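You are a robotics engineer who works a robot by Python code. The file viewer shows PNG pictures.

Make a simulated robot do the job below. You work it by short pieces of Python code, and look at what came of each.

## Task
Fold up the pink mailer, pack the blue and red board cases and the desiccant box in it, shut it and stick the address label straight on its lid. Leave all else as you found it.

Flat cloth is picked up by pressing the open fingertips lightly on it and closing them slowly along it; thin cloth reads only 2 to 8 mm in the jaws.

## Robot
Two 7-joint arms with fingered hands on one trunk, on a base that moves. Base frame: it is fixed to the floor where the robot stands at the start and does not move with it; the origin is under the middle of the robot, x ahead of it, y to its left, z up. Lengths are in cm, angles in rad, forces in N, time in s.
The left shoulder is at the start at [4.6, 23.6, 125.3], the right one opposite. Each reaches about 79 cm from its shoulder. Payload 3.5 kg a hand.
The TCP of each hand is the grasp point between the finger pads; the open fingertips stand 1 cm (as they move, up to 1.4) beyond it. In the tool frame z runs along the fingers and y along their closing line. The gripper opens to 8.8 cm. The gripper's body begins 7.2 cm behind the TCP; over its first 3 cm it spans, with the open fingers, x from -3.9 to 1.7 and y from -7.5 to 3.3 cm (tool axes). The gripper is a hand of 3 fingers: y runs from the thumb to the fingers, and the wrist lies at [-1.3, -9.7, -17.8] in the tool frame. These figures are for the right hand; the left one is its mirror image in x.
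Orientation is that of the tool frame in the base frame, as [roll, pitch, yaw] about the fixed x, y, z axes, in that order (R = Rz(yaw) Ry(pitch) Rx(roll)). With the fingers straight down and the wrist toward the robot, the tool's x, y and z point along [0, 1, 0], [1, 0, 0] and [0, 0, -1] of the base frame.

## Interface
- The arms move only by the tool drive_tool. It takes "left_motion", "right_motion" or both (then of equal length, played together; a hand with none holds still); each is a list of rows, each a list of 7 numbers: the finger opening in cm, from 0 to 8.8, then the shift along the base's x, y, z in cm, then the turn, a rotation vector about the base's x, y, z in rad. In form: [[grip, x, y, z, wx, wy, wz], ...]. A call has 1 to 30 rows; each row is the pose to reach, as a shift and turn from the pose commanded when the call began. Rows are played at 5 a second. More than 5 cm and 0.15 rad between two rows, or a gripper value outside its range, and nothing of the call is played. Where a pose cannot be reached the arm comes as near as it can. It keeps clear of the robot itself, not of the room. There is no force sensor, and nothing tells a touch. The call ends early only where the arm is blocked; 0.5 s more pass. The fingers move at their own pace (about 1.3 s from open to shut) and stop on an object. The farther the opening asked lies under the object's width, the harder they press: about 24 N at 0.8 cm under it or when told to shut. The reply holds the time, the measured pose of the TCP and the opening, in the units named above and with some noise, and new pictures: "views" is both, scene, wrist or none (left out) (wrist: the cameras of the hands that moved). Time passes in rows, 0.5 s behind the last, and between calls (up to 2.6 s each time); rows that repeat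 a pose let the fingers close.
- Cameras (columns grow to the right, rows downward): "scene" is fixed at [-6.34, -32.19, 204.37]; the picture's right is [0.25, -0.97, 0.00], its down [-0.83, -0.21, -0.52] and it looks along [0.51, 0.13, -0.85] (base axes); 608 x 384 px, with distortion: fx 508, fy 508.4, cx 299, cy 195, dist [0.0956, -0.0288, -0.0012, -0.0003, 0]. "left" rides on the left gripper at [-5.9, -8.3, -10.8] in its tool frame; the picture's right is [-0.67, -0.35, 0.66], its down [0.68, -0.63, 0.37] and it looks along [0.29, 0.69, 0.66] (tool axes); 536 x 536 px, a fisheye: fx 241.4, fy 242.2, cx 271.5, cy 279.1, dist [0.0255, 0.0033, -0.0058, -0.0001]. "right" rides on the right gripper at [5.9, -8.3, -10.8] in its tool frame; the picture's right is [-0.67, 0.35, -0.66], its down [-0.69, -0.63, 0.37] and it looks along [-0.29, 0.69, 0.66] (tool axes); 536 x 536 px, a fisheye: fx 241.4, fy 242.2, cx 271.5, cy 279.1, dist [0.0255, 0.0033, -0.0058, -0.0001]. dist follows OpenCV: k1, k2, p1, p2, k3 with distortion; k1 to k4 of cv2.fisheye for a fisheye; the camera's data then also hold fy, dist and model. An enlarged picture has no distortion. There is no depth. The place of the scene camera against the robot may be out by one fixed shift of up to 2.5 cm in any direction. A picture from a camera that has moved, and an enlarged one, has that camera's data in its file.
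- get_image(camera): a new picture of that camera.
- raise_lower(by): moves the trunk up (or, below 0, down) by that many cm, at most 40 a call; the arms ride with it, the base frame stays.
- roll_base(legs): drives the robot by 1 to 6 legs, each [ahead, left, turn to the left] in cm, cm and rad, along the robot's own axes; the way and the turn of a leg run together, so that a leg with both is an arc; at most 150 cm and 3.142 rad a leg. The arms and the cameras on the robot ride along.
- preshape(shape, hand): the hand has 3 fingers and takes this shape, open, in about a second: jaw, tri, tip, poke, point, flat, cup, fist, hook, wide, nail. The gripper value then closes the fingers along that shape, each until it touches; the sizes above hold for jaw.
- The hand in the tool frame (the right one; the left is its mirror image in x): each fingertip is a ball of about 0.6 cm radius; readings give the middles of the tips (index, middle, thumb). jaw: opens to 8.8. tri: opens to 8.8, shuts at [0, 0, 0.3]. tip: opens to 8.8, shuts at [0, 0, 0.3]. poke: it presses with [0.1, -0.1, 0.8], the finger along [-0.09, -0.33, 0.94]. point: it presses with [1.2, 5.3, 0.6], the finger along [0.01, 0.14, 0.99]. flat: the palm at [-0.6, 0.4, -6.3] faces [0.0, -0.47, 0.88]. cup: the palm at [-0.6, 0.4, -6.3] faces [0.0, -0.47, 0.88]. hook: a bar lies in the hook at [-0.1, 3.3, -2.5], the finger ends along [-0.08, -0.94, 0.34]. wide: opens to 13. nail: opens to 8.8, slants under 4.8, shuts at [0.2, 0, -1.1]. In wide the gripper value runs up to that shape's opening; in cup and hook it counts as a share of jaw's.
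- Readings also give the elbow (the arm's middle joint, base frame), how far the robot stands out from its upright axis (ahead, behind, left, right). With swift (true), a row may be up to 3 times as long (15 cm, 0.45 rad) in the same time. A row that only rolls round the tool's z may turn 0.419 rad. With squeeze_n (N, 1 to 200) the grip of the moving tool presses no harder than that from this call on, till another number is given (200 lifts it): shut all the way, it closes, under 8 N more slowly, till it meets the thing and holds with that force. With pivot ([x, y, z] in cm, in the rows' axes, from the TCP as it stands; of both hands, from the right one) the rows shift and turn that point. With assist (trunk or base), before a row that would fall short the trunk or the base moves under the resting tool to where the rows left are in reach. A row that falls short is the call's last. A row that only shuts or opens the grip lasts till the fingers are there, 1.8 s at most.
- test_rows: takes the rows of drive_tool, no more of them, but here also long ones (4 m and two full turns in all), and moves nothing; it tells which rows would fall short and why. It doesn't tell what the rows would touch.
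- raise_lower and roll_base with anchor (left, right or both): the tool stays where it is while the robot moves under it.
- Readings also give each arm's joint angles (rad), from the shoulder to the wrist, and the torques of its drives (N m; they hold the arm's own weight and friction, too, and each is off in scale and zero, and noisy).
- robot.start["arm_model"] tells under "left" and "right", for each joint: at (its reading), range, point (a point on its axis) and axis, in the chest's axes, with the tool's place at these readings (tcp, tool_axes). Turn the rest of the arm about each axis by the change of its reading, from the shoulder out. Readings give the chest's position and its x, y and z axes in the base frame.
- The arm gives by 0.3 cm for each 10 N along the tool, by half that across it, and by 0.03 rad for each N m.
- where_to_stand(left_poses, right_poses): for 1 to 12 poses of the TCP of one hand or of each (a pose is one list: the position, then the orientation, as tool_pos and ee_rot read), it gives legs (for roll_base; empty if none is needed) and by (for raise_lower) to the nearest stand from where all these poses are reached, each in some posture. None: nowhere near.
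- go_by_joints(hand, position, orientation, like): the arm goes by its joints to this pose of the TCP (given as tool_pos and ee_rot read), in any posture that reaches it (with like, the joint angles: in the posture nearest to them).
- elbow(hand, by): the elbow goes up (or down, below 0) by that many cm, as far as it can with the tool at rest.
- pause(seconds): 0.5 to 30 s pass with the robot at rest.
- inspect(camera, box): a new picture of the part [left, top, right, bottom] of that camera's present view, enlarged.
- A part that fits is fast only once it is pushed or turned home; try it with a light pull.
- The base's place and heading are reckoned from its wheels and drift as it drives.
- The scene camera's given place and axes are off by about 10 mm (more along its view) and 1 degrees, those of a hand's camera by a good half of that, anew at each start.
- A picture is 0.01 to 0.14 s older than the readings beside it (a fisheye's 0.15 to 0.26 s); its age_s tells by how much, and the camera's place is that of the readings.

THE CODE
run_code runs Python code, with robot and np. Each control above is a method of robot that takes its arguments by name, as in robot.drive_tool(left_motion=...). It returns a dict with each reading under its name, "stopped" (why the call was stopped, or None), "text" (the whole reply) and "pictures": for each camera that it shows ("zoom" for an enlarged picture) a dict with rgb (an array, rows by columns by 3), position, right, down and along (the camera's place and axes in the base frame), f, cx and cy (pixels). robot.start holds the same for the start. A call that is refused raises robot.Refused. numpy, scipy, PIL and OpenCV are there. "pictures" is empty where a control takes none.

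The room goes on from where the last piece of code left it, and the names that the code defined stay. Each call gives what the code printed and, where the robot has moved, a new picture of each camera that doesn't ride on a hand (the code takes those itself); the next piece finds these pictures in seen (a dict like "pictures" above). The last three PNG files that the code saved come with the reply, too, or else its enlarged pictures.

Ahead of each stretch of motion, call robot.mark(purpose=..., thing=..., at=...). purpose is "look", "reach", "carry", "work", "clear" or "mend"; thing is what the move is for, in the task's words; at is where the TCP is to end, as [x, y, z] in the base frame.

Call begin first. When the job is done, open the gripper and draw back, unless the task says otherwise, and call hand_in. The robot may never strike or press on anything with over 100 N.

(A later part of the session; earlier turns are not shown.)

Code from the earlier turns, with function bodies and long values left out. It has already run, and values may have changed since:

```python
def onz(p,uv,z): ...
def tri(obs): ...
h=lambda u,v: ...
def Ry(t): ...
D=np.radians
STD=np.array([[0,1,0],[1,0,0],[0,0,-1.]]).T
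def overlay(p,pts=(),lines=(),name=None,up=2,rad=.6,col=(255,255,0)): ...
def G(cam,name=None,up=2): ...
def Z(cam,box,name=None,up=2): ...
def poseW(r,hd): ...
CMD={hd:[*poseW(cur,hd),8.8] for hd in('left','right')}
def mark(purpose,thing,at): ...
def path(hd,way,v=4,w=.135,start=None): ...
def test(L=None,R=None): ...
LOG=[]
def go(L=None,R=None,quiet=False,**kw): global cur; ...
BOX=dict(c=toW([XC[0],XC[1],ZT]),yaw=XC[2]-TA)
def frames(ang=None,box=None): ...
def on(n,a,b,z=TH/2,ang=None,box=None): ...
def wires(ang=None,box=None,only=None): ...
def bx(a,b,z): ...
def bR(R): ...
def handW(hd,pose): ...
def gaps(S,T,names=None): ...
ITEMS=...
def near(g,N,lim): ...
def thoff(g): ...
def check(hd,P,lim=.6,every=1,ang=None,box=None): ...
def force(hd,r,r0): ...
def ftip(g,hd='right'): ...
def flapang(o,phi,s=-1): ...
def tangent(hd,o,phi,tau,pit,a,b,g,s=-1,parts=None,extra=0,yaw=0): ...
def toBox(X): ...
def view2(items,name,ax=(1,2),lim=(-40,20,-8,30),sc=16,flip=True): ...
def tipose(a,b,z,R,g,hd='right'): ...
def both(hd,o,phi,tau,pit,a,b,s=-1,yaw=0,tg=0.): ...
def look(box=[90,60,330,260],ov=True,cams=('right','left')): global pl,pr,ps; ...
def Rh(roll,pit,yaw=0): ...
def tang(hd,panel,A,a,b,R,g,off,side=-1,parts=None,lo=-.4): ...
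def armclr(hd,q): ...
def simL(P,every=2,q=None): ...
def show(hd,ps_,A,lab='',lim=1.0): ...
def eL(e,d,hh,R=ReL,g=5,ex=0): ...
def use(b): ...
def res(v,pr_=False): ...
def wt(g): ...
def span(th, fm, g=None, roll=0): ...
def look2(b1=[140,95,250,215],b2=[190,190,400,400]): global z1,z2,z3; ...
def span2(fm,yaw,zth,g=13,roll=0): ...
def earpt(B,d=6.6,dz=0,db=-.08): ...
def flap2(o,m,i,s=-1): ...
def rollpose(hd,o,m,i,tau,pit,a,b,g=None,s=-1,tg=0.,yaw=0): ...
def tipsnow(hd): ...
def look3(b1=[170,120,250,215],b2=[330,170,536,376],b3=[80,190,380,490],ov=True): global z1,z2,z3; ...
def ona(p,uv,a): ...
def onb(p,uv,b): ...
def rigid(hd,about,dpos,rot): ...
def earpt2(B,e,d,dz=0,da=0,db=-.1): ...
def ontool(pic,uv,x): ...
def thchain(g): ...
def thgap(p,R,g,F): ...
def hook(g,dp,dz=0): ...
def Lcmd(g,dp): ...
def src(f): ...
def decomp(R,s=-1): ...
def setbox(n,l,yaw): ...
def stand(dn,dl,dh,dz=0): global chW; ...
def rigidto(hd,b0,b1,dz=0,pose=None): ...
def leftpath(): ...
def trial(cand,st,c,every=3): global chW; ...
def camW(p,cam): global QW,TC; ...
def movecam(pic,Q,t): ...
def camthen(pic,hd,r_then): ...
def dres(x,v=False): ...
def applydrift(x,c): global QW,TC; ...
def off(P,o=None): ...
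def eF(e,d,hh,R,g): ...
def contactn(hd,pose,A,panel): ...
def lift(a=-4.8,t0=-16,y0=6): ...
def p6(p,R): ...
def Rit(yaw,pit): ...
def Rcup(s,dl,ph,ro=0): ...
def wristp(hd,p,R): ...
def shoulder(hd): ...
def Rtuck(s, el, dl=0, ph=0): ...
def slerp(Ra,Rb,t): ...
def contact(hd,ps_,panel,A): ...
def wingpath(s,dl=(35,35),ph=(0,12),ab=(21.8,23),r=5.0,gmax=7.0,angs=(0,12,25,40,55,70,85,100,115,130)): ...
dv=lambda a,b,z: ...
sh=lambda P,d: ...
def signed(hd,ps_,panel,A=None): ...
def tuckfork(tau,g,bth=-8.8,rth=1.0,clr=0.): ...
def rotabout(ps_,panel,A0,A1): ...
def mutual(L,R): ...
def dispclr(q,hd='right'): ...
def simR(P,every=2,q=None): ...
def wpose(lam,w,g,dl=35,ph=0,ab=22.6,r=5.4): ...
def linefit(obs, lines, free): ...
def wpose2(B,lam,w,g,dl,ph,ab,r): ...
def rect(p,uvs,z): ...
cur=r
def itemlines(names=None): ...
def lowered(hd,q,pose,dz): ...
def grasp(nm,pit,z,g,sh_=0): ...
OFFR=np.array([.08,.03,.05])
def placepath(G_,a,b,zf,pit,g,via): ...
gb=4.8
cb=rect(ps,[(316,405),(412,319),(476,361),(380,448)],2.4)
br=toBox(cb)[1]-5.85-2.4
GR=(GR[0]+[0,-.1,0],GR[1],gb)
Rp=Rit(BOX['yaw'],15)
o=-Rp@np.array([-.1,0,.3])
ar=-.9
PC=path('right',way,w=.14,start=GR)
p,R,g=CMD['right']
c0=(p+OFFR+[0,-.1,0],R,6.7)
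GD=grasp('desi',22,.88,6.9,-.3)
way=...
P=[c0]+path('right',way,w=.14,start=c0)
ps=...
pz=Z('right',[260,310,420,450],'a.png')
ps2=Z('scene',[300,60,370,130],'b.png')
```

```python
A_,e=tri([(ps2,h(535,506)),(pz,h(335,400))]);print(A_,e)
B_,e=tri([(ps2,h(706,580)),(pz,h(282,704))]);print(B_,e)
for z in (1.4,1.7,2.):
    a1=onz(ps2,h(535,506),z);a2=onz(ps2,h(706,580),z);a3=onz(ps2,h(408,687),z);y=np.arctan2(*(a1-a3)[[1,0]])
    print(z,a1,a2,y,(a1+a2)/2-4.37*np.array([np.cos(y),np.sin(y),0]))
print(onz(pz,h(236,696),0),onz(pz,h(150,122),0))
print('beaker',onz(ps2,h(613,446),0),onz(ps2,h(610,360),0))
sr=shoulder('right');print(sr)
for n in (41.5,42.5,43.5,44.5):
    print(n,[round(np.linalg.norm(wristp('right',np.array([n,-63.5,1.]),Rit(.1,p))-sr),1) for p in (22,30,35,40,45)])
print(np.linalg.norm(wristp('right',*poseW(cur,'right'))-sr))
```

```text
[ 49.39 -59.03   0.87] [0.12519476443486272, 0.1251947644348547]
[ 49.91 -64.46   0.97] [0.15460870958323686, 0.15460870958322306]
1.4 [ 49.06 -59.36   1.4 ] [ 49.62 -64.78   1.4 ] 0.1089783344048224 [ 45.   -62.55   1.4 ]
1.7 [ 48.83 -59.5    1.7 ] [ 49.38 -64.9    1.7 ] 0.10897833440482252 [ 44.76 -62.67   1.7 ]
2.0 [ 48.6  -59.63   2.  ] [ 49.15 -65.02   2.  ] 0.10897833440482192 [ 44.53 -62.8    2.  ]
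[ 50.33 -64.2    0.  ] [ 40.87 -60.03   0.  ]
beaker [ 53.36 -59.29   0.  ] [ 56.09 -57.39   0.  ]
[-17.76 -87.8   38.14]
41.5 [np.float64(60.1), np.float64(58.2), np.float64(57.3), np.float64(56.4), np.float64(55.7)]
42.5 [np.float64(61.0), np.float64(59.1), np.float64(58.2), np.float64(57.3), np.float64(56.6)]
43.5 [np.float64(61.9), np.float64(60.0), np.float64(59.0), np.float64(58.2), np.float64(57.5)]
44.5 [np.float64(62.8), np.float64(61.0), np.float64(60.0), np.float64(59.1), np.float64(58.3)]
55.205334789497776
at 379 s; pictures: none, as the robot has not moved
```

```python
ITEMS['desi']=(45.4,-62.2,.11,8.85,5.45,1.12);ITEMS['beaker']=(56.1,-57.4,0,6.8,6.8,10)
ud=np.array([np.cos(.11),np.sin(.11),0]);cd=np.array([45.4,-62.2,0.])
def idx(g): return np.array([.5,.6+4.3*g/8.8,.33])
def ip(X,z,pit,g=.8):
    R=Rit(.11,pit);return (np.array([X[0],X[1],z])-R@idx(g),R,g)
x0=cd-2.6*ud;x1=x0-11.9*ud;zt=1.12+.6
p,R,g=CMD['right'];c0=(p+OFFR,R,6.9)
A1=path('right',[(c0[0]+[0,0,2.4],Rit(.11,27),4,1.3),ip(x0-.5*ud,zt+1.6,43)+(2.2,),ip(x0,zt+.3,44)+(.8,),ip(x0,zt-.2,44)+(.3,)],w=.14,start=c0)
A2=[ip(x0+(x1-x0)*t,zt-.2,44-22*t) for t in np.array([.06,.17,.3,.44,.58,.72,.85,.95,1])]
print(len(A1));check('right',A1,.8);simR(A1+A2,2)
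print([round(np.linalg.norm(wristp('right',*x[:2])-sr),1) for x in A1])
OFFD=np.array([-.1,.05,.1])
if test(R=off(A1+A2,OFFD)):
    mark('mend','desiccant box',A1[-1][0]);r0=cur
    go(R=off(A1,OFFD));print(force('right',cur,r0),tipsnow('right'))
    pr=G('right');overlay(pr,lines=itemlines(['desi','green']),name='r.png');pz=Z('right',[200,240,380,420]);overlay(pz,lines=itemlines(['desi']),name='z.png')
```

```text
9
   right 5  desi/index 1.0
   right 6  desi/index 0.3
   right 7  desi/index 0.1
   right 8  table/index 1.0 desi/index -0.2
  1 [ 0.99  0.61 -0.79  1.07  1.64 -0.92 -1.01] err 0.0 elb [  8. -92.  24.] wr [ 31. -75.  20.] disp 17.2 table 19.9
  3 [ 0.99  0.54 -0.74  0.94  1.57 -0.75 -1.25] err 0.0 elb [  8. -90.  23.] wr [ 32. -74.  19.] disp 17.5 table 18.6
  5 [ 1.01  0.47 -0.7   0.81  1.59 -0.65 -1.48] err 0.0 elb [  8. -89.  23.] wr [ 33. -74.  17.] disp 18.0 table 17.0
  7 [ 1.01  0.45 -0.68  0.75  1.62 -0.64 -1.56] err 0.0 elb [  8. -88.  23.] wr [ 33. -74.  16.] disp 18.2 table 16.0
  9 [ 0.99  0.46 -0.69  0.79  1.6  -0.65 -1.5 ] err 0.0 elb [  8. -88.  22.] wr [ 32. -74.  16.] disp 17.8 table 16.0
  11 [ 0.96  0.54 -0.75  0.96  1.55 -0.72 -1.25] err 0.0 elb [  8. -91.  22.] wr [ 31. -75.  17.] disp 16.5 table 17.0
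  13 [ 0.93  0.61 -0.79  1.11  1.54 -0.81 -1.04] err 0.0 elb [  8. -93.  22.] wr [ 29. -75.  18.] disp 15.8 table 17.9
  15 [ 0.91  0.66 -0.82  1.23  1.57 -0.9  -0.89] err 0.0 elb [  7. -95.  23.] wr [ 28. -75.  19.] disp 15.6 table 18.6
  17 [ 0.9   0.68 -0.83  1.29  1.59 -0.94 -0.81] err 0.0 elb [  7. -95.  23.] wr [ 27. -75.  19.] disp 15.5 table 19.0
[np.float64(54.4), np.float64(53.5), np.float64(54.2), np.float64(54.9), np.float64(55.9), np.float64(56.3), np.float64(56.6), np.float64(56.7), np.float64(56.8)]
test 18 ['every row is in reach']
  msg ["right joints allow a turn about the tool's z of: [1.396, -0.349]"]
t 381.2
  left W [ 17.73 -30.51  11.2 ] err [ 0.11 -0.15  0.01] [-0.1 -0.1 -0.2] open 0.57 elb [-26. -21.  16.] 
     q [0.375, 0.728, -0.279, 1.941, 0.761, -0.977, 0.6] tq [9.57, 5.47, 3.73, 3.06, -0.08, 0.42, -0.03]
  right W [ 43.17 -63.3    2.18] err [0.01 0.21 0.18] [0.1 0.  0.1] open 0.73 elb [  8. -88.  23.] 
     q [1.009, 0.436, -0.661, 0.74, 1.616, -0.642, -1.576] tq [10.95, 3.55, 2.06, 2.19, 0.22, -0.35, 0.0]
[-0.76 -3.89  3.75] [[ 42.92 -62.72   1.6 ]
 [ 43.94 -62.32   2.4 ]
 [ 43.52 -64.53   1.9 ]]
at 381 s; pictures: scene, r.png, z.png
```

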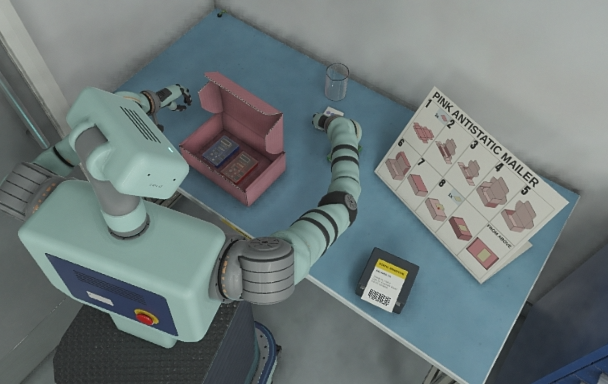

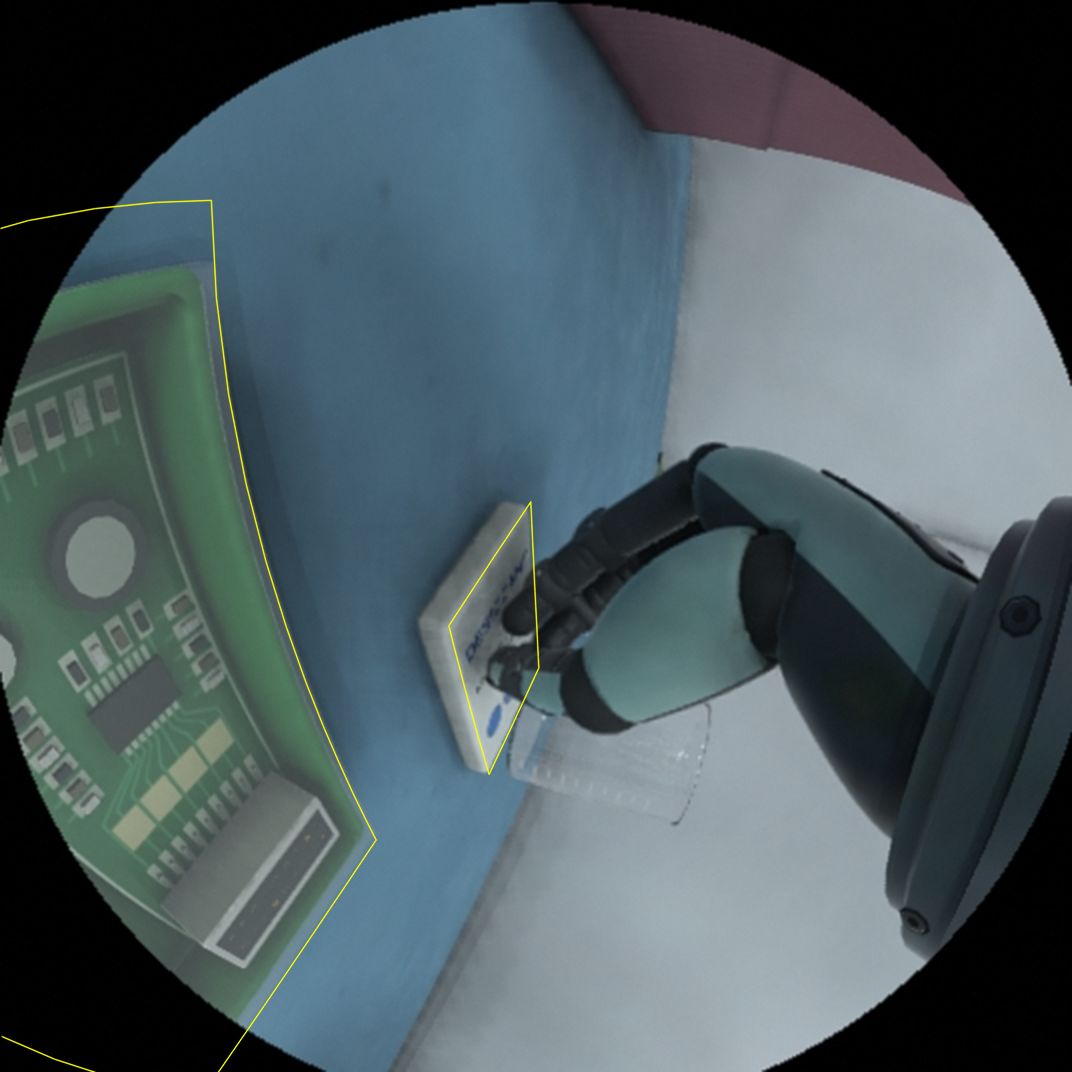

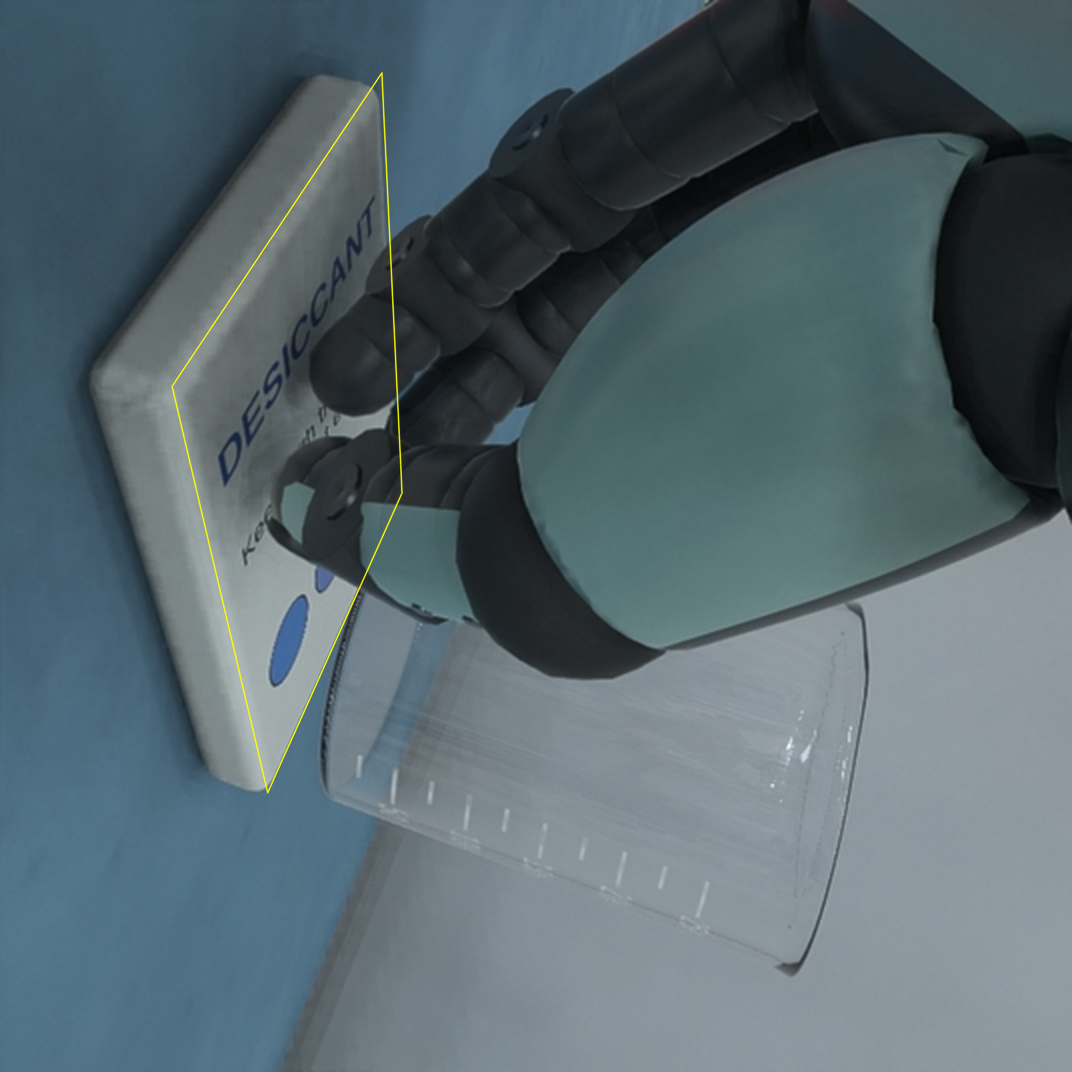

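```python
A2=[ip(x0+(x1-x0)*t,zt-.27,44-22*t) for t in np.array([.05,.15,.28,.42,.56,.7,.83,.94,1])]
mark('mend','desiccant box',A2[-1][0])
go(R=off(A2,OFFD))
pr=G('right');pz=Z('right',[170,200,380,410]);ps=Z('scene',[280,100,380,190],'s.png')
ITEMS['desi']=(33.55,-63.5,.11,8.85,5.45,1.12);overlay(pz,lines=itemlines(['desi']),name='z.png');overlay(pr,lines=itemlines(['desi','green']),name='r.png')
```

```text
msg ["right joints allow a turn about the tool's z of: [2.094, -1.396]"]
t 383.4
  left W [ 17.75 -30.49  11.19] err [ 0.12 -0.14  0.  ] [-0.1 -0.1 -0.2] open 0.57 elb [-26. -21.  16.] 
     q [0.375, 0.728, -0.279, 1.941, 0.761, -0.979, 0.6] tq [8.98, 5.04, 3.73, 3.19, -0.07, 0.36, -0.02]
  right W [ 31.75 -64.61   2.27] err [0.22 0.18 0.43] [ 0.4 -0.1 -0.2] open 0.74 elb [  7. -96.  23.] 
     q [0.908, 0.682, -0.829, 1.288, 1.592, -0.944, -0.806] tq [7.44, 5.75, 1.79, 1.21, -0.05, -0.74, -0.12]
at 384 s; pictures: scene, s.png, z.png, r.png
```

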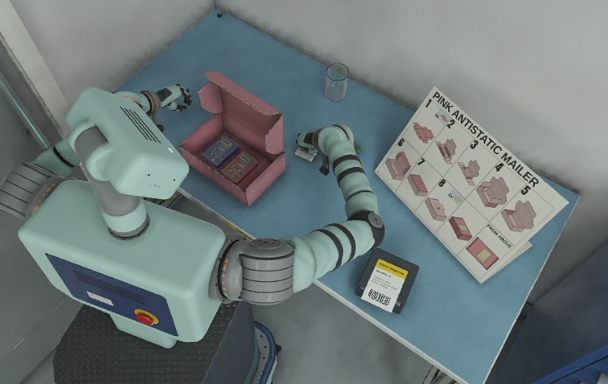

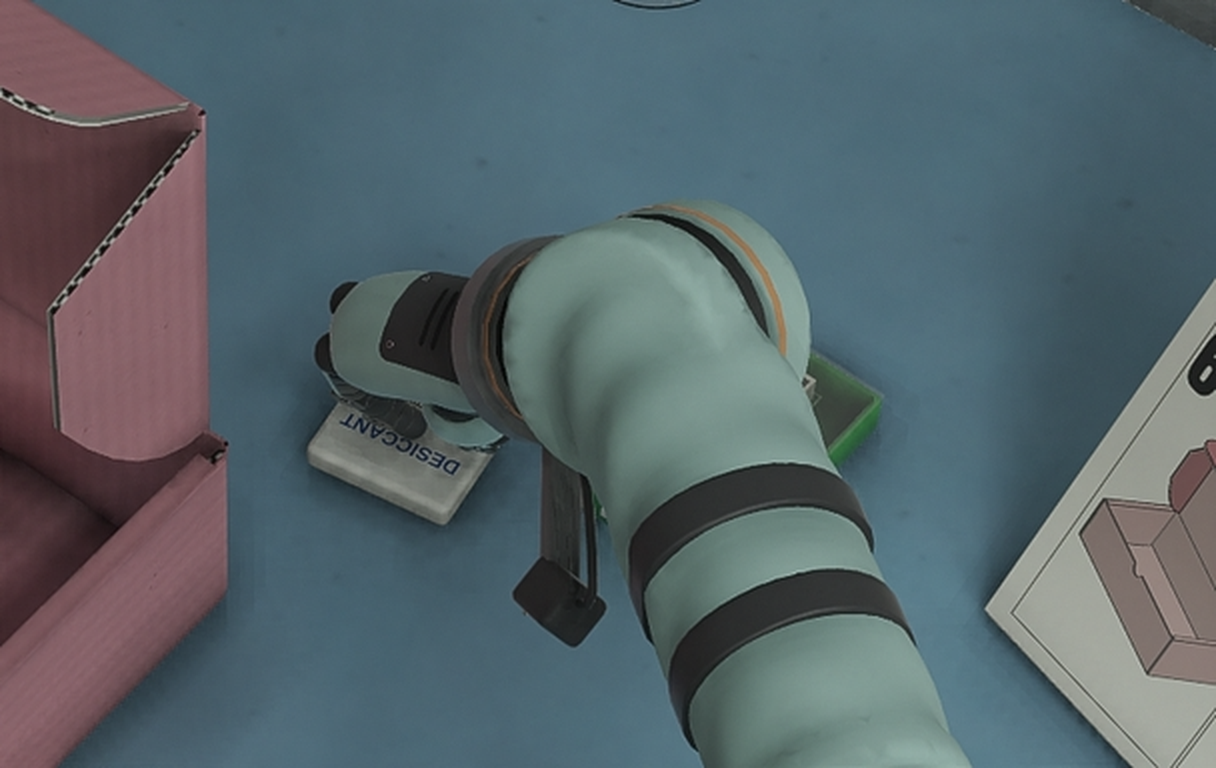

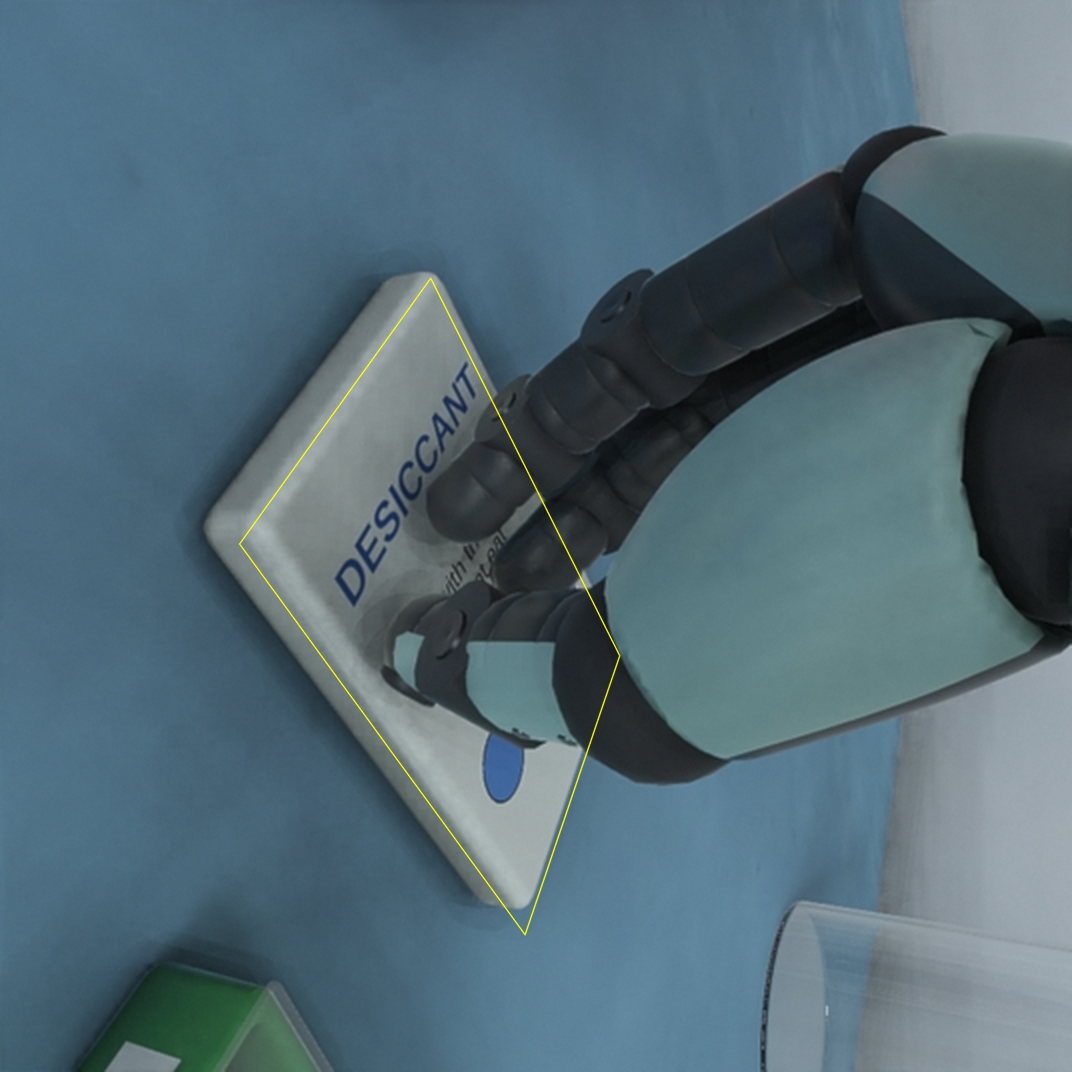

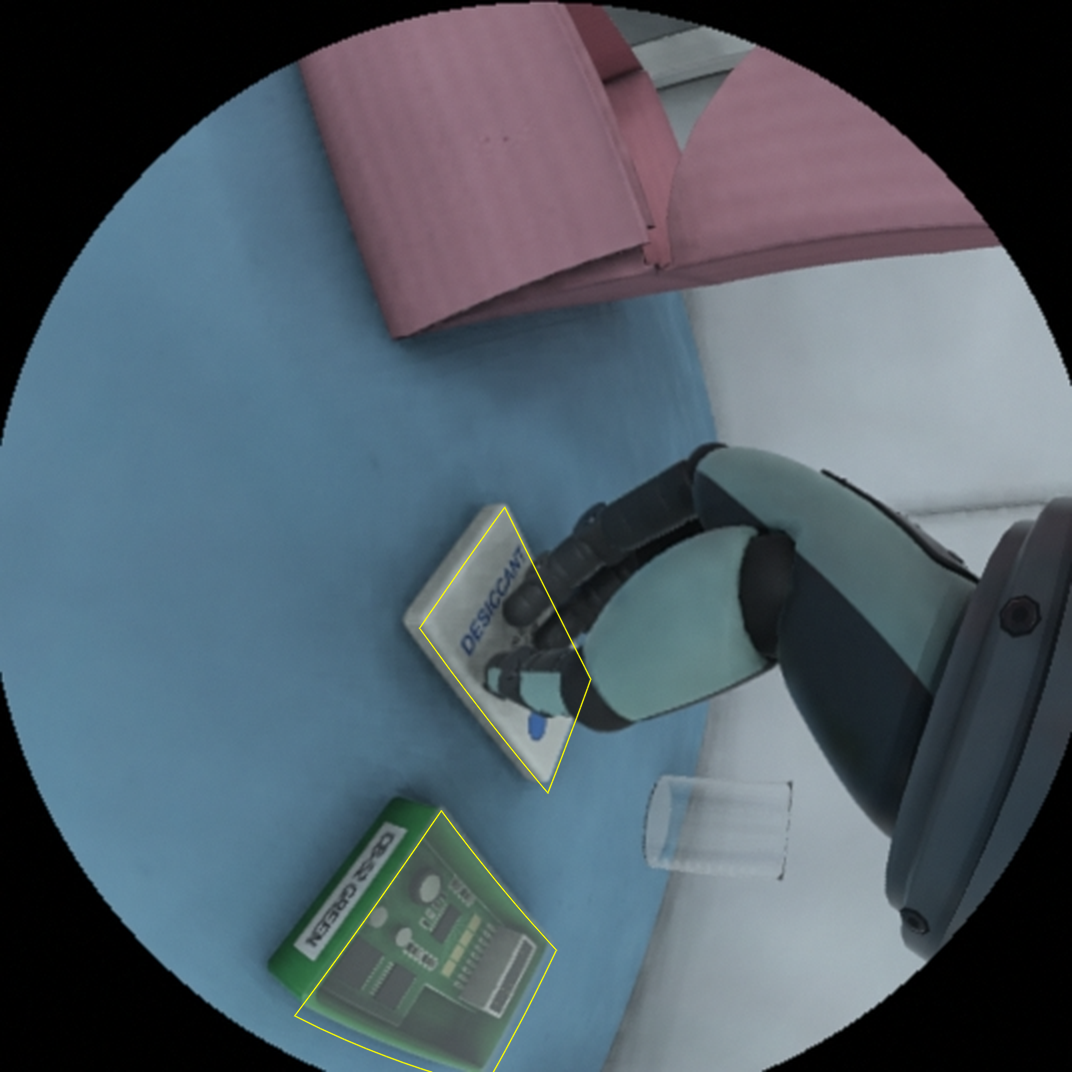

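```python
ITEMS['desi']=(33.6,-63.33,.118,8.85,5.45,1.12)
GD=grasp('desi',10,.8,7.7,-.2);p,R,g=CMD['right'];c0=(p+OFFD+[0,0,.3],R,.8)
P=path('right',[(c0[0]+[.2,.1,1.0],Rit(.118,19),1.5,.6),(GD[0]+[0,0,2.4],GD[1],7.7,.7)],w=.045,start=c0)
P+=[P[-1]]+path('right',[(GD[0],GD[1],7.7,.85)],start=P[-1]);print(len(P),[round(x[2],1) for x in P]);check('right',P,.9)
if test(R=off(P,OFFD)):
    mark('reach','desiccant box',GD[0])
    go(R=off(P,OFFD));print(tipsnow('right'))
    pz=Z('right',[170,200,380,430]);overlay(pz,lines=itemlines(['desi']),name='z.png')
```

```text
10 [np.float64(1.2), np.float64(1.5), np.float64(3.0), np.float64(4.6), np.float64(6.2), np.float64(7.7), np.float64(7.7), np.float64(7.7), np.float64(7.7), np.float64(7.7)]
   right 0  desi/index 0.6
   right 8  table/index 0.9
   right 9  table/index 0.1
test 10 ['every row is in reach']
  msg ["right joints allow a turn about the tool's z of: [2.967, -0.349]"]
t 386.2
  left W [ 17.79 -30.5   11.17] err [ 0.17 -0.14 -0.02] [-0.1 -0.1 -0.2] open 0.57 elb [-26. -21.  16.] 
     q [0.375, 0.728, -0.278, 1.944, 0.761, -0.981, 0.602] tq [9.38, 5.48, 3.57, 3.43, -0.13, 0.36, 0.0]
  right W [ 33.34 -63.22   1.05] err [-0.01  0.2   0.07] [0.1 0.3 0.3] open 7.61 elb [  9. -89.  24.] 
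     q [1.059, 0.511, -0.803, 0.855, 1.881, -1.182, -0.946] tq [13.44, 6.95, 4.22, 2.38, 0.26, 0.22, -0.1]
[[ 32.42 -59.02   0.7 ]
 [ 33.87 -58.87   0.9 ]
 [ 33.89 -67.9    0.8 ]]
at 386 s; pictures: scene, z.png
```

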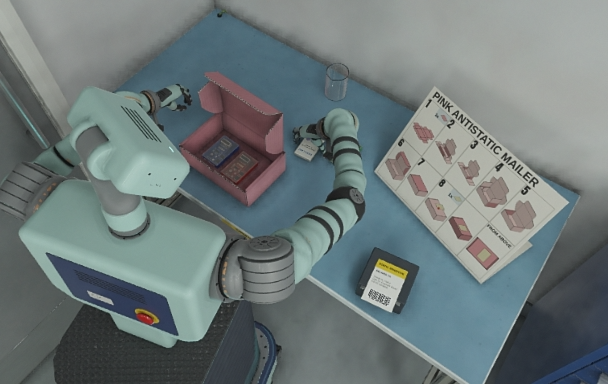

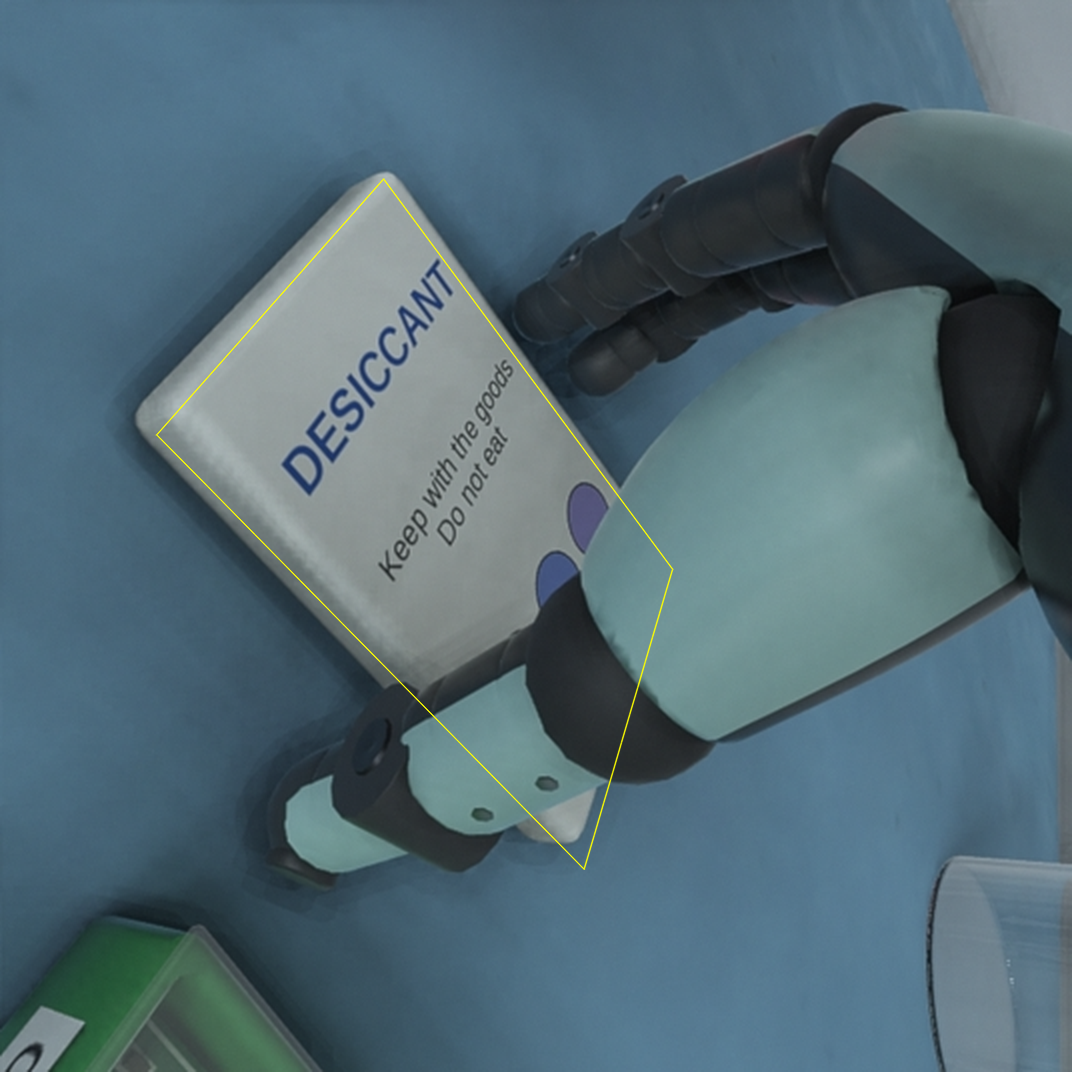

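```python
gd=4.5;G2=(GD[0]+[0,0,-.1],GD[1],gd)
mark('reach','desiccant box',G2[0])
go(R=off([(G2[0],G2[1],6.4),G2,G2],OFFD),squeeze_n=10)
if 4.8<cur['right_opening']<5.8:
    mark('carry','desiccant box',bx(0,5.6,3.5))
    up=path('right',[(G2[0]+[-.6,-.2,3],G2[1],gd,1.0)],start=G2)
    go(R=off(up,OFFD))
pz=Z('right',[170,200,380,430],'z.png')
```

```text
msg ["right joints allow a turn about the tool's z of: [2.967, -0.349]"]
t 387.4
  left W [ 17.77 -30.48  11.17] err [ 0.15 -0.13 -0.02] [-0.1 -0.1 -0.2] open 0.57 elb [-26. -21.  16.] 
     q [0.375, 0.728, -0.278, 1.943, 0.761, -0.979, 0.6] tq [8.77, 5.33, 3.59, 3.83, -0.13, 0.38, 0.09]
  right W [ 33.33 -63.12   1.09] err [-0.02  0.3   0.21] [0.3 0.4 0.2] open 5.21 elb [  9. -89.  25.] 
     q [1.059, 0.508, -0.803, 0.85, 1.883, -1.18, -0.949] tq [11.51, 6.71, 3.38, 1.75, -0.06, -0.05, -0.19]
  msg ["right joints allow a turn about the tool's z of: [3.142, -0.524]"]
t 388.6
  left W [ 17.79 -30.51  11.17] err [ 0.17 -0.15 -0.02] [-0.1 -0.1 -0.2] open 0.57 elb [-26. -21.  16.] 
     q [0.375, 0.728, -0.278, 1.944, 0.761, -0.981, 0.602] tq [8.71, 5.65, 3.97, 4.01, -0.16, 0.31, 0.07]
  right W [ 32.69 -63.48   4.06] err [-0.06  0.14  0.18] [0.1 0.2 0.2] open 5.14 elb [  9. -91.  25.] 
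     q [1.058, 0.585, -0.81, 1.005, 1.876, -1.213, -0.82] tq [13.5, 6.56, 5.18, 2.18, 0.35, 0.22, -0.17]
at 389 s; pictures: scene, z.png
```

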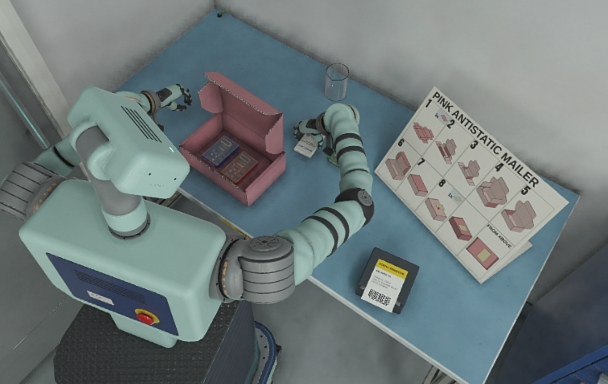

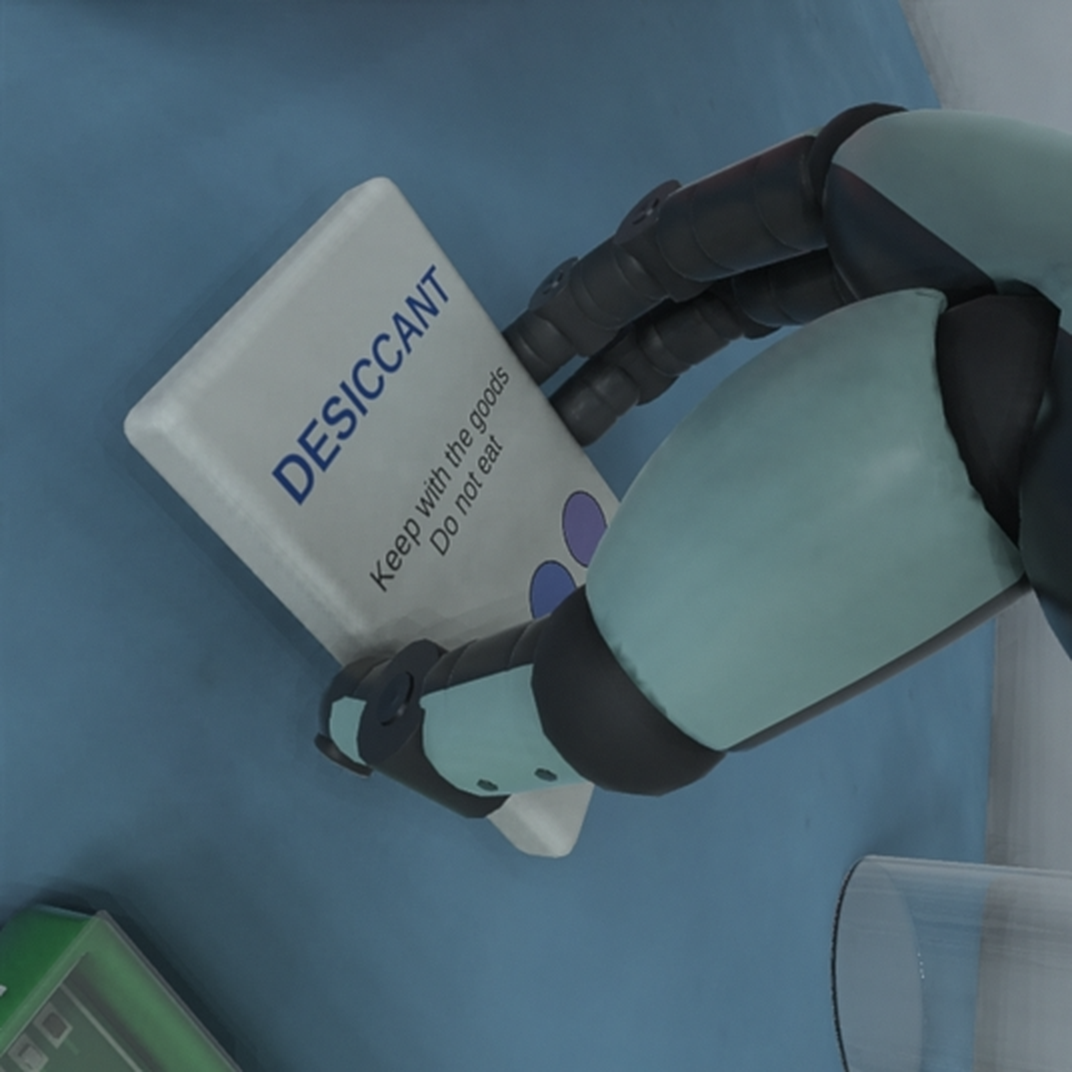

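```python
del ITEMS['desi']
p,R,g=CMD['right'];c0=(p+OFFD,R,gd);Rp=Rit(BOX['yaw'],10);o=-Rp@np.array([-.1,0,.3]);ad,bd=-.2,5.55
way=[(bx(13.5,-19,7.5),slerp(R,Rp,.2),gd,3.6),(bx(2,-20,10.5),slerp(R,Rp,.5),gd,4.4),(bx(-3.6,-16,11),slerp(R,Rp,.8),gd,3.8),(bx(-3.6,-3,11),Rp,gd,4.4),(bx(-2.4,bd-.8,10.2),Rp,gd,3.2),(bx(ad-.3,bd,6.4)+o,Rp,gd,2.3),(bx(ad,bd,4.2)+o,Rp,gd,1.3),(bx(ad,bd,3.22)+o,Rp,gd,.5)]
PC=path('right',way,w=.14,start=c0);print(len(PC));check('right',[(x[0],x[1],5.4) for x in PC],1.2)
OFFR=np.array([.08,.15,.12])
if test(R=off(PC,OFFR)):
    mark('carry','desiccant box',PC[-1][0])
    go(R=off(PC,OFFR))
    pr=G('right','r.png');pl=G('left','l.png')
```

```text
20
   right 18  blue/index 0.6
   right 19  blue/index 0.2
test 20 ['every row is in reach']
  msg ["right joints allow a turn about the tool's z of: [1.396, -1.222]"]
t 393.0
  left W [ 17.78 -30.44  11.15] err [ 0.15 -0.08 -0.04] [-0.1 -0.1 -0.2] open 0.57 elb [-26. -21.  16.] 
     q [0.375, 0.728, -0.278, 1.943, 0.761, -0.979, 0.6] tq [9.2, 5.57, 4.09, 3.42, -0.08, 0.35, 0.06]
  right W [ 15.09 -43.75   3.5 ] err [-0.05  0.12  0.12] [-0.1  0.1  0.4] open 5.15 elb [  7. -82.  22.] 
     q [1.094, 0.269, -1.086, 1.382, 1.15, -1.1, 0.227] tq [11.19, 1.1, 5.69, 2.52, -0.07, 0.38, -0.15]
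at 393 s; pictures: scene, r.png, l.png
```

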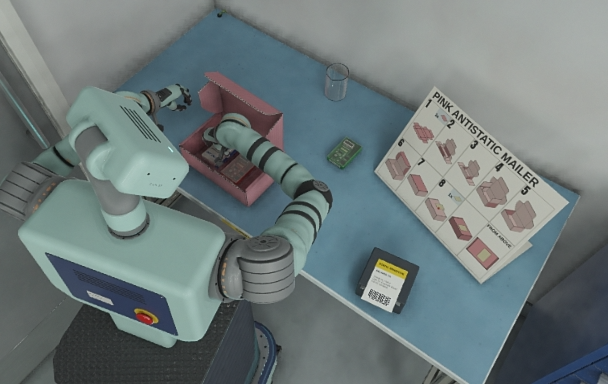

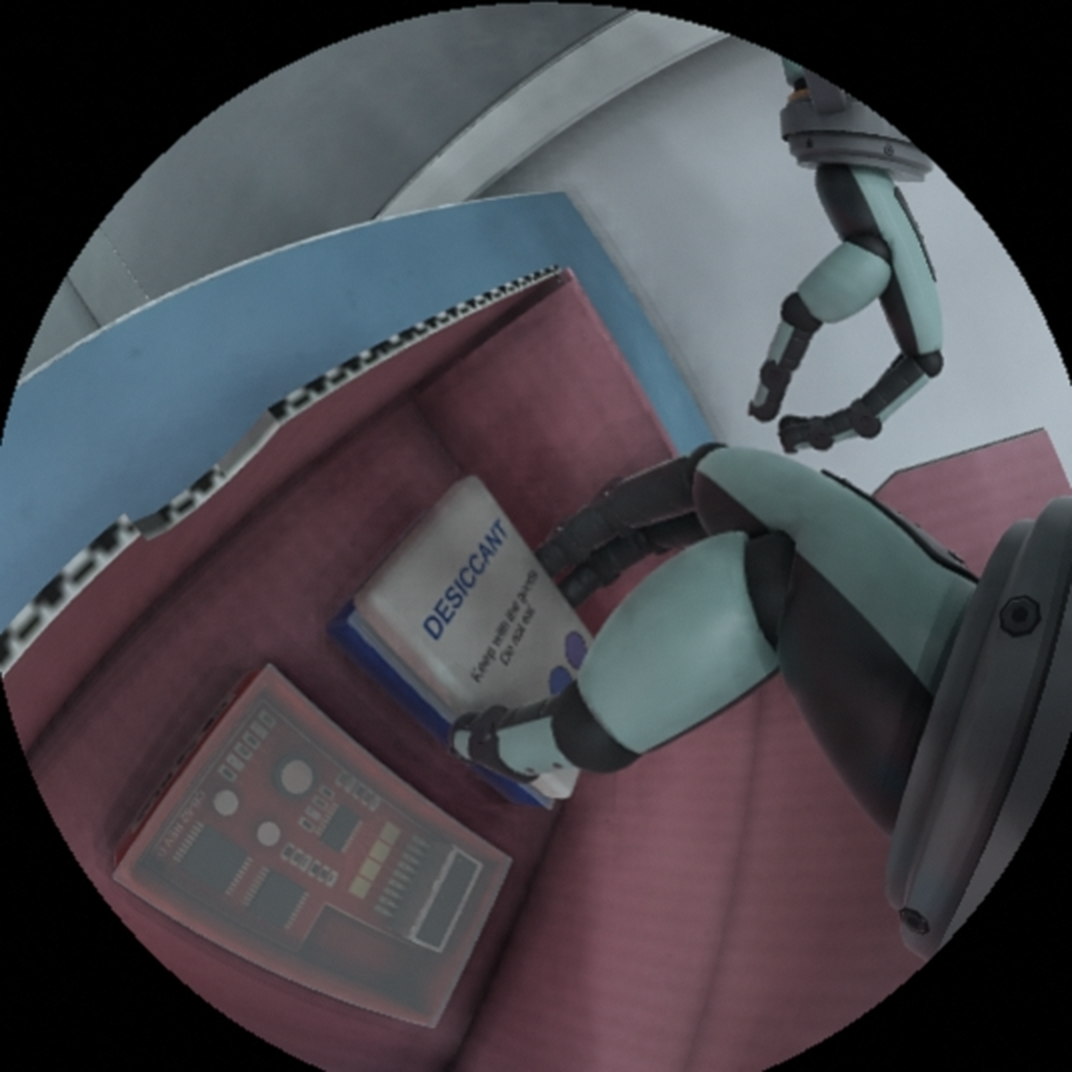

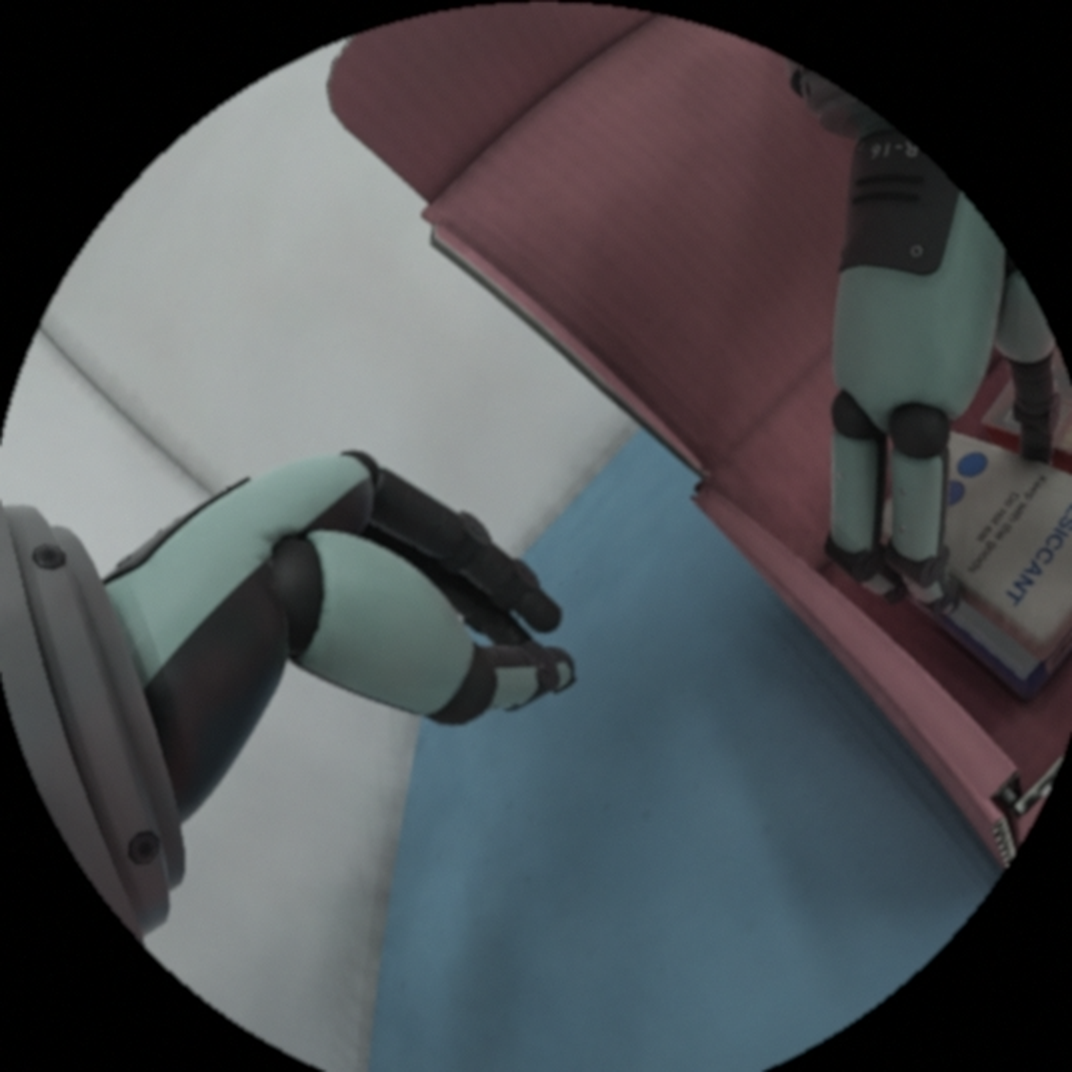

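```python
ITEMS['red']=tuple(bx(-.8,-2.4,0)[:2])+(BOX['yaw'],9.45,5.85,2.4);ITEMS['blue']=ITEMS['blue'][:5]+(3.55,)
def AA(lam,th,B=None,wL=None):
    B=float(np.interp(lam,[0,10],[86,91])) if B is None else B
    d={'B':B,'lid':lam+90-B,'tuck':th}
    if wL is not None: d['wL']=wL
    return d
def vgrip(A,p,rt=5.3,b=0.,clrT=0.,clrF=0.,gmax=8.8):
    R=bR(Ry(D(-p))@STD);T=frames(A)
    for g in np.arange(gmax,2,-.05):
        x=tang('right','tuck',A,31.5+rt,b,R,g,thoff(g),-1,['thumb'],lo=-.1);x=(x[0]-T['tuck'][0][:,2]*clrT,R,g)
        S,N=handW('right',x);m=np.isin(N,['index','middle']);gp=gaps(S,T,['lid'])['lid']
        if gp[m].min()<=clrF: break
    i=np.where(m)[0][gp[m].argmin()];X=(S[i,:3]-T['lid'][1])@T['lid'][0]
    return x,31.5-X[0],gp[m].min()
KEY=[(0,55,-15),(1,68,-16),(3,80,-17),(8,88,-18),(16,94,-18),(24,97,-15),(32,99,-9),(40,101,-1),(48,103,7),(56,106,16),(62,107,22),(66,106,26),(70,104,29)]
VG=[]
for lam,th,p in KEY:
    A=AA(lam,th);x,d,gf=vgrip(A,p);VG.append(x);S,N=handW('right',x)
    print(lam,th,p,'TCP',toBox(x[0]).round(1),'g %.1f d %.1f gap %.1f'%(x[2],d,gf),'tip',toBox(on('tuck',38.7,0,0,A)).round(1),'reach %.1f'%np.linalg.norm(wristp('right',*x[:2])-sr),near(gaps(S,frames(A)),N,.4))
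```

```text
0 55 -15 TCP [ 6.5  0.  26.8] g 2.0 d -2.7 gap 2.1 tip [ 2.9 -0.  27.6] reach 51.5 tuck/thumb 0.0
1 68 -16 TCP [ 5.4  0.  25.7] g 2.0 d -1.6 gap 1.5 tip [ 1.7  0.  26.1] reach 50.8 tuck/thumb 0.0
3 80 -17 TCP [ 5.6 -0.  24. ] g 5.0 d 0.6 gap -0.0 tip [ 0.6 -0.  24.4] reach 51.0 lid/index -0.0 tuck/thumb 0.0
8 88 -18 TCP [ 3.9 -0.  22.6] g 5.5 d 2.1 gap -0.0 tip [-1.2  0.  22.6] reach 50.0 lid/index -0.0 tuck/thumb 0.0
16 94 -18 TCP [ 2.1  0.  20.7] g 6.1 d 3.8 gap -0.0 tip [-3.1  0.  20.5] reach 48.8 lid/index -0.0 tuck/thumb 0.0
24 97 -15 TCP [ 0.6  0.  19.1] g 6.6 d 4.9 gap -0.0 tip [-4.5  0.  18.5] reach 47.3 lid/index -0.0 tuck/thumb 0.0
32 99 -9 TCP [-0.7  0.  17.7] g 6.9 d 5.5 gap -0.0 tip [-5.7 -0.  16.4] reach 45.5 lid/index -0.0 tuck/thumb 0.0
40 101 -1 TCP [-1.8  0.  16.2] g 6.9 d 5.6 gap -0.0 tip [-6.6 -0.  14.2] reach 43.8 lid/index -0.0 tuck/thumb 0.0
48 103 7 TCP [-2.7  0.  14.7] g 6.9 d 5.8 gap -0.0 tip [-7.1 -0.  12. ] reach 42.8 lid/index -0.0 tuck/thumb 0.0
56 106 16 TCP [-3.4  0.  13. ] g 6.7 d 5.9 gap -0.0 tip [-7.2  0.   9.7] reach 42.5 lid/index -0.0 tuck/thumb 0.0
62 107 22 TCP [-3.8 -0.  11.8] g 6.7 d 6.0 gap -0.0 tip [-7.2 -0.   8.1] reach 42.8 lid/index -0.0 tuck/thumb 0.0
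66 106 26 TCP [-4.2  0.  10.9] g 6.7 d 5.9 gap -0.0 tip [-7.3  0.   7.1] reach 43.2 lid/index -0.0 tuck/thumb 0.0
70 104 29 TCP [-4.4 -0.  10.1] g 6.8 d 5.9 gap -0.0 tip [-7.5  0.   6. ] reach 43.6 F/thumb -0.3 lid/index -0.0 tuck/thumb 0.0
at 393 s; pictures: none, as the robot has not moved
```

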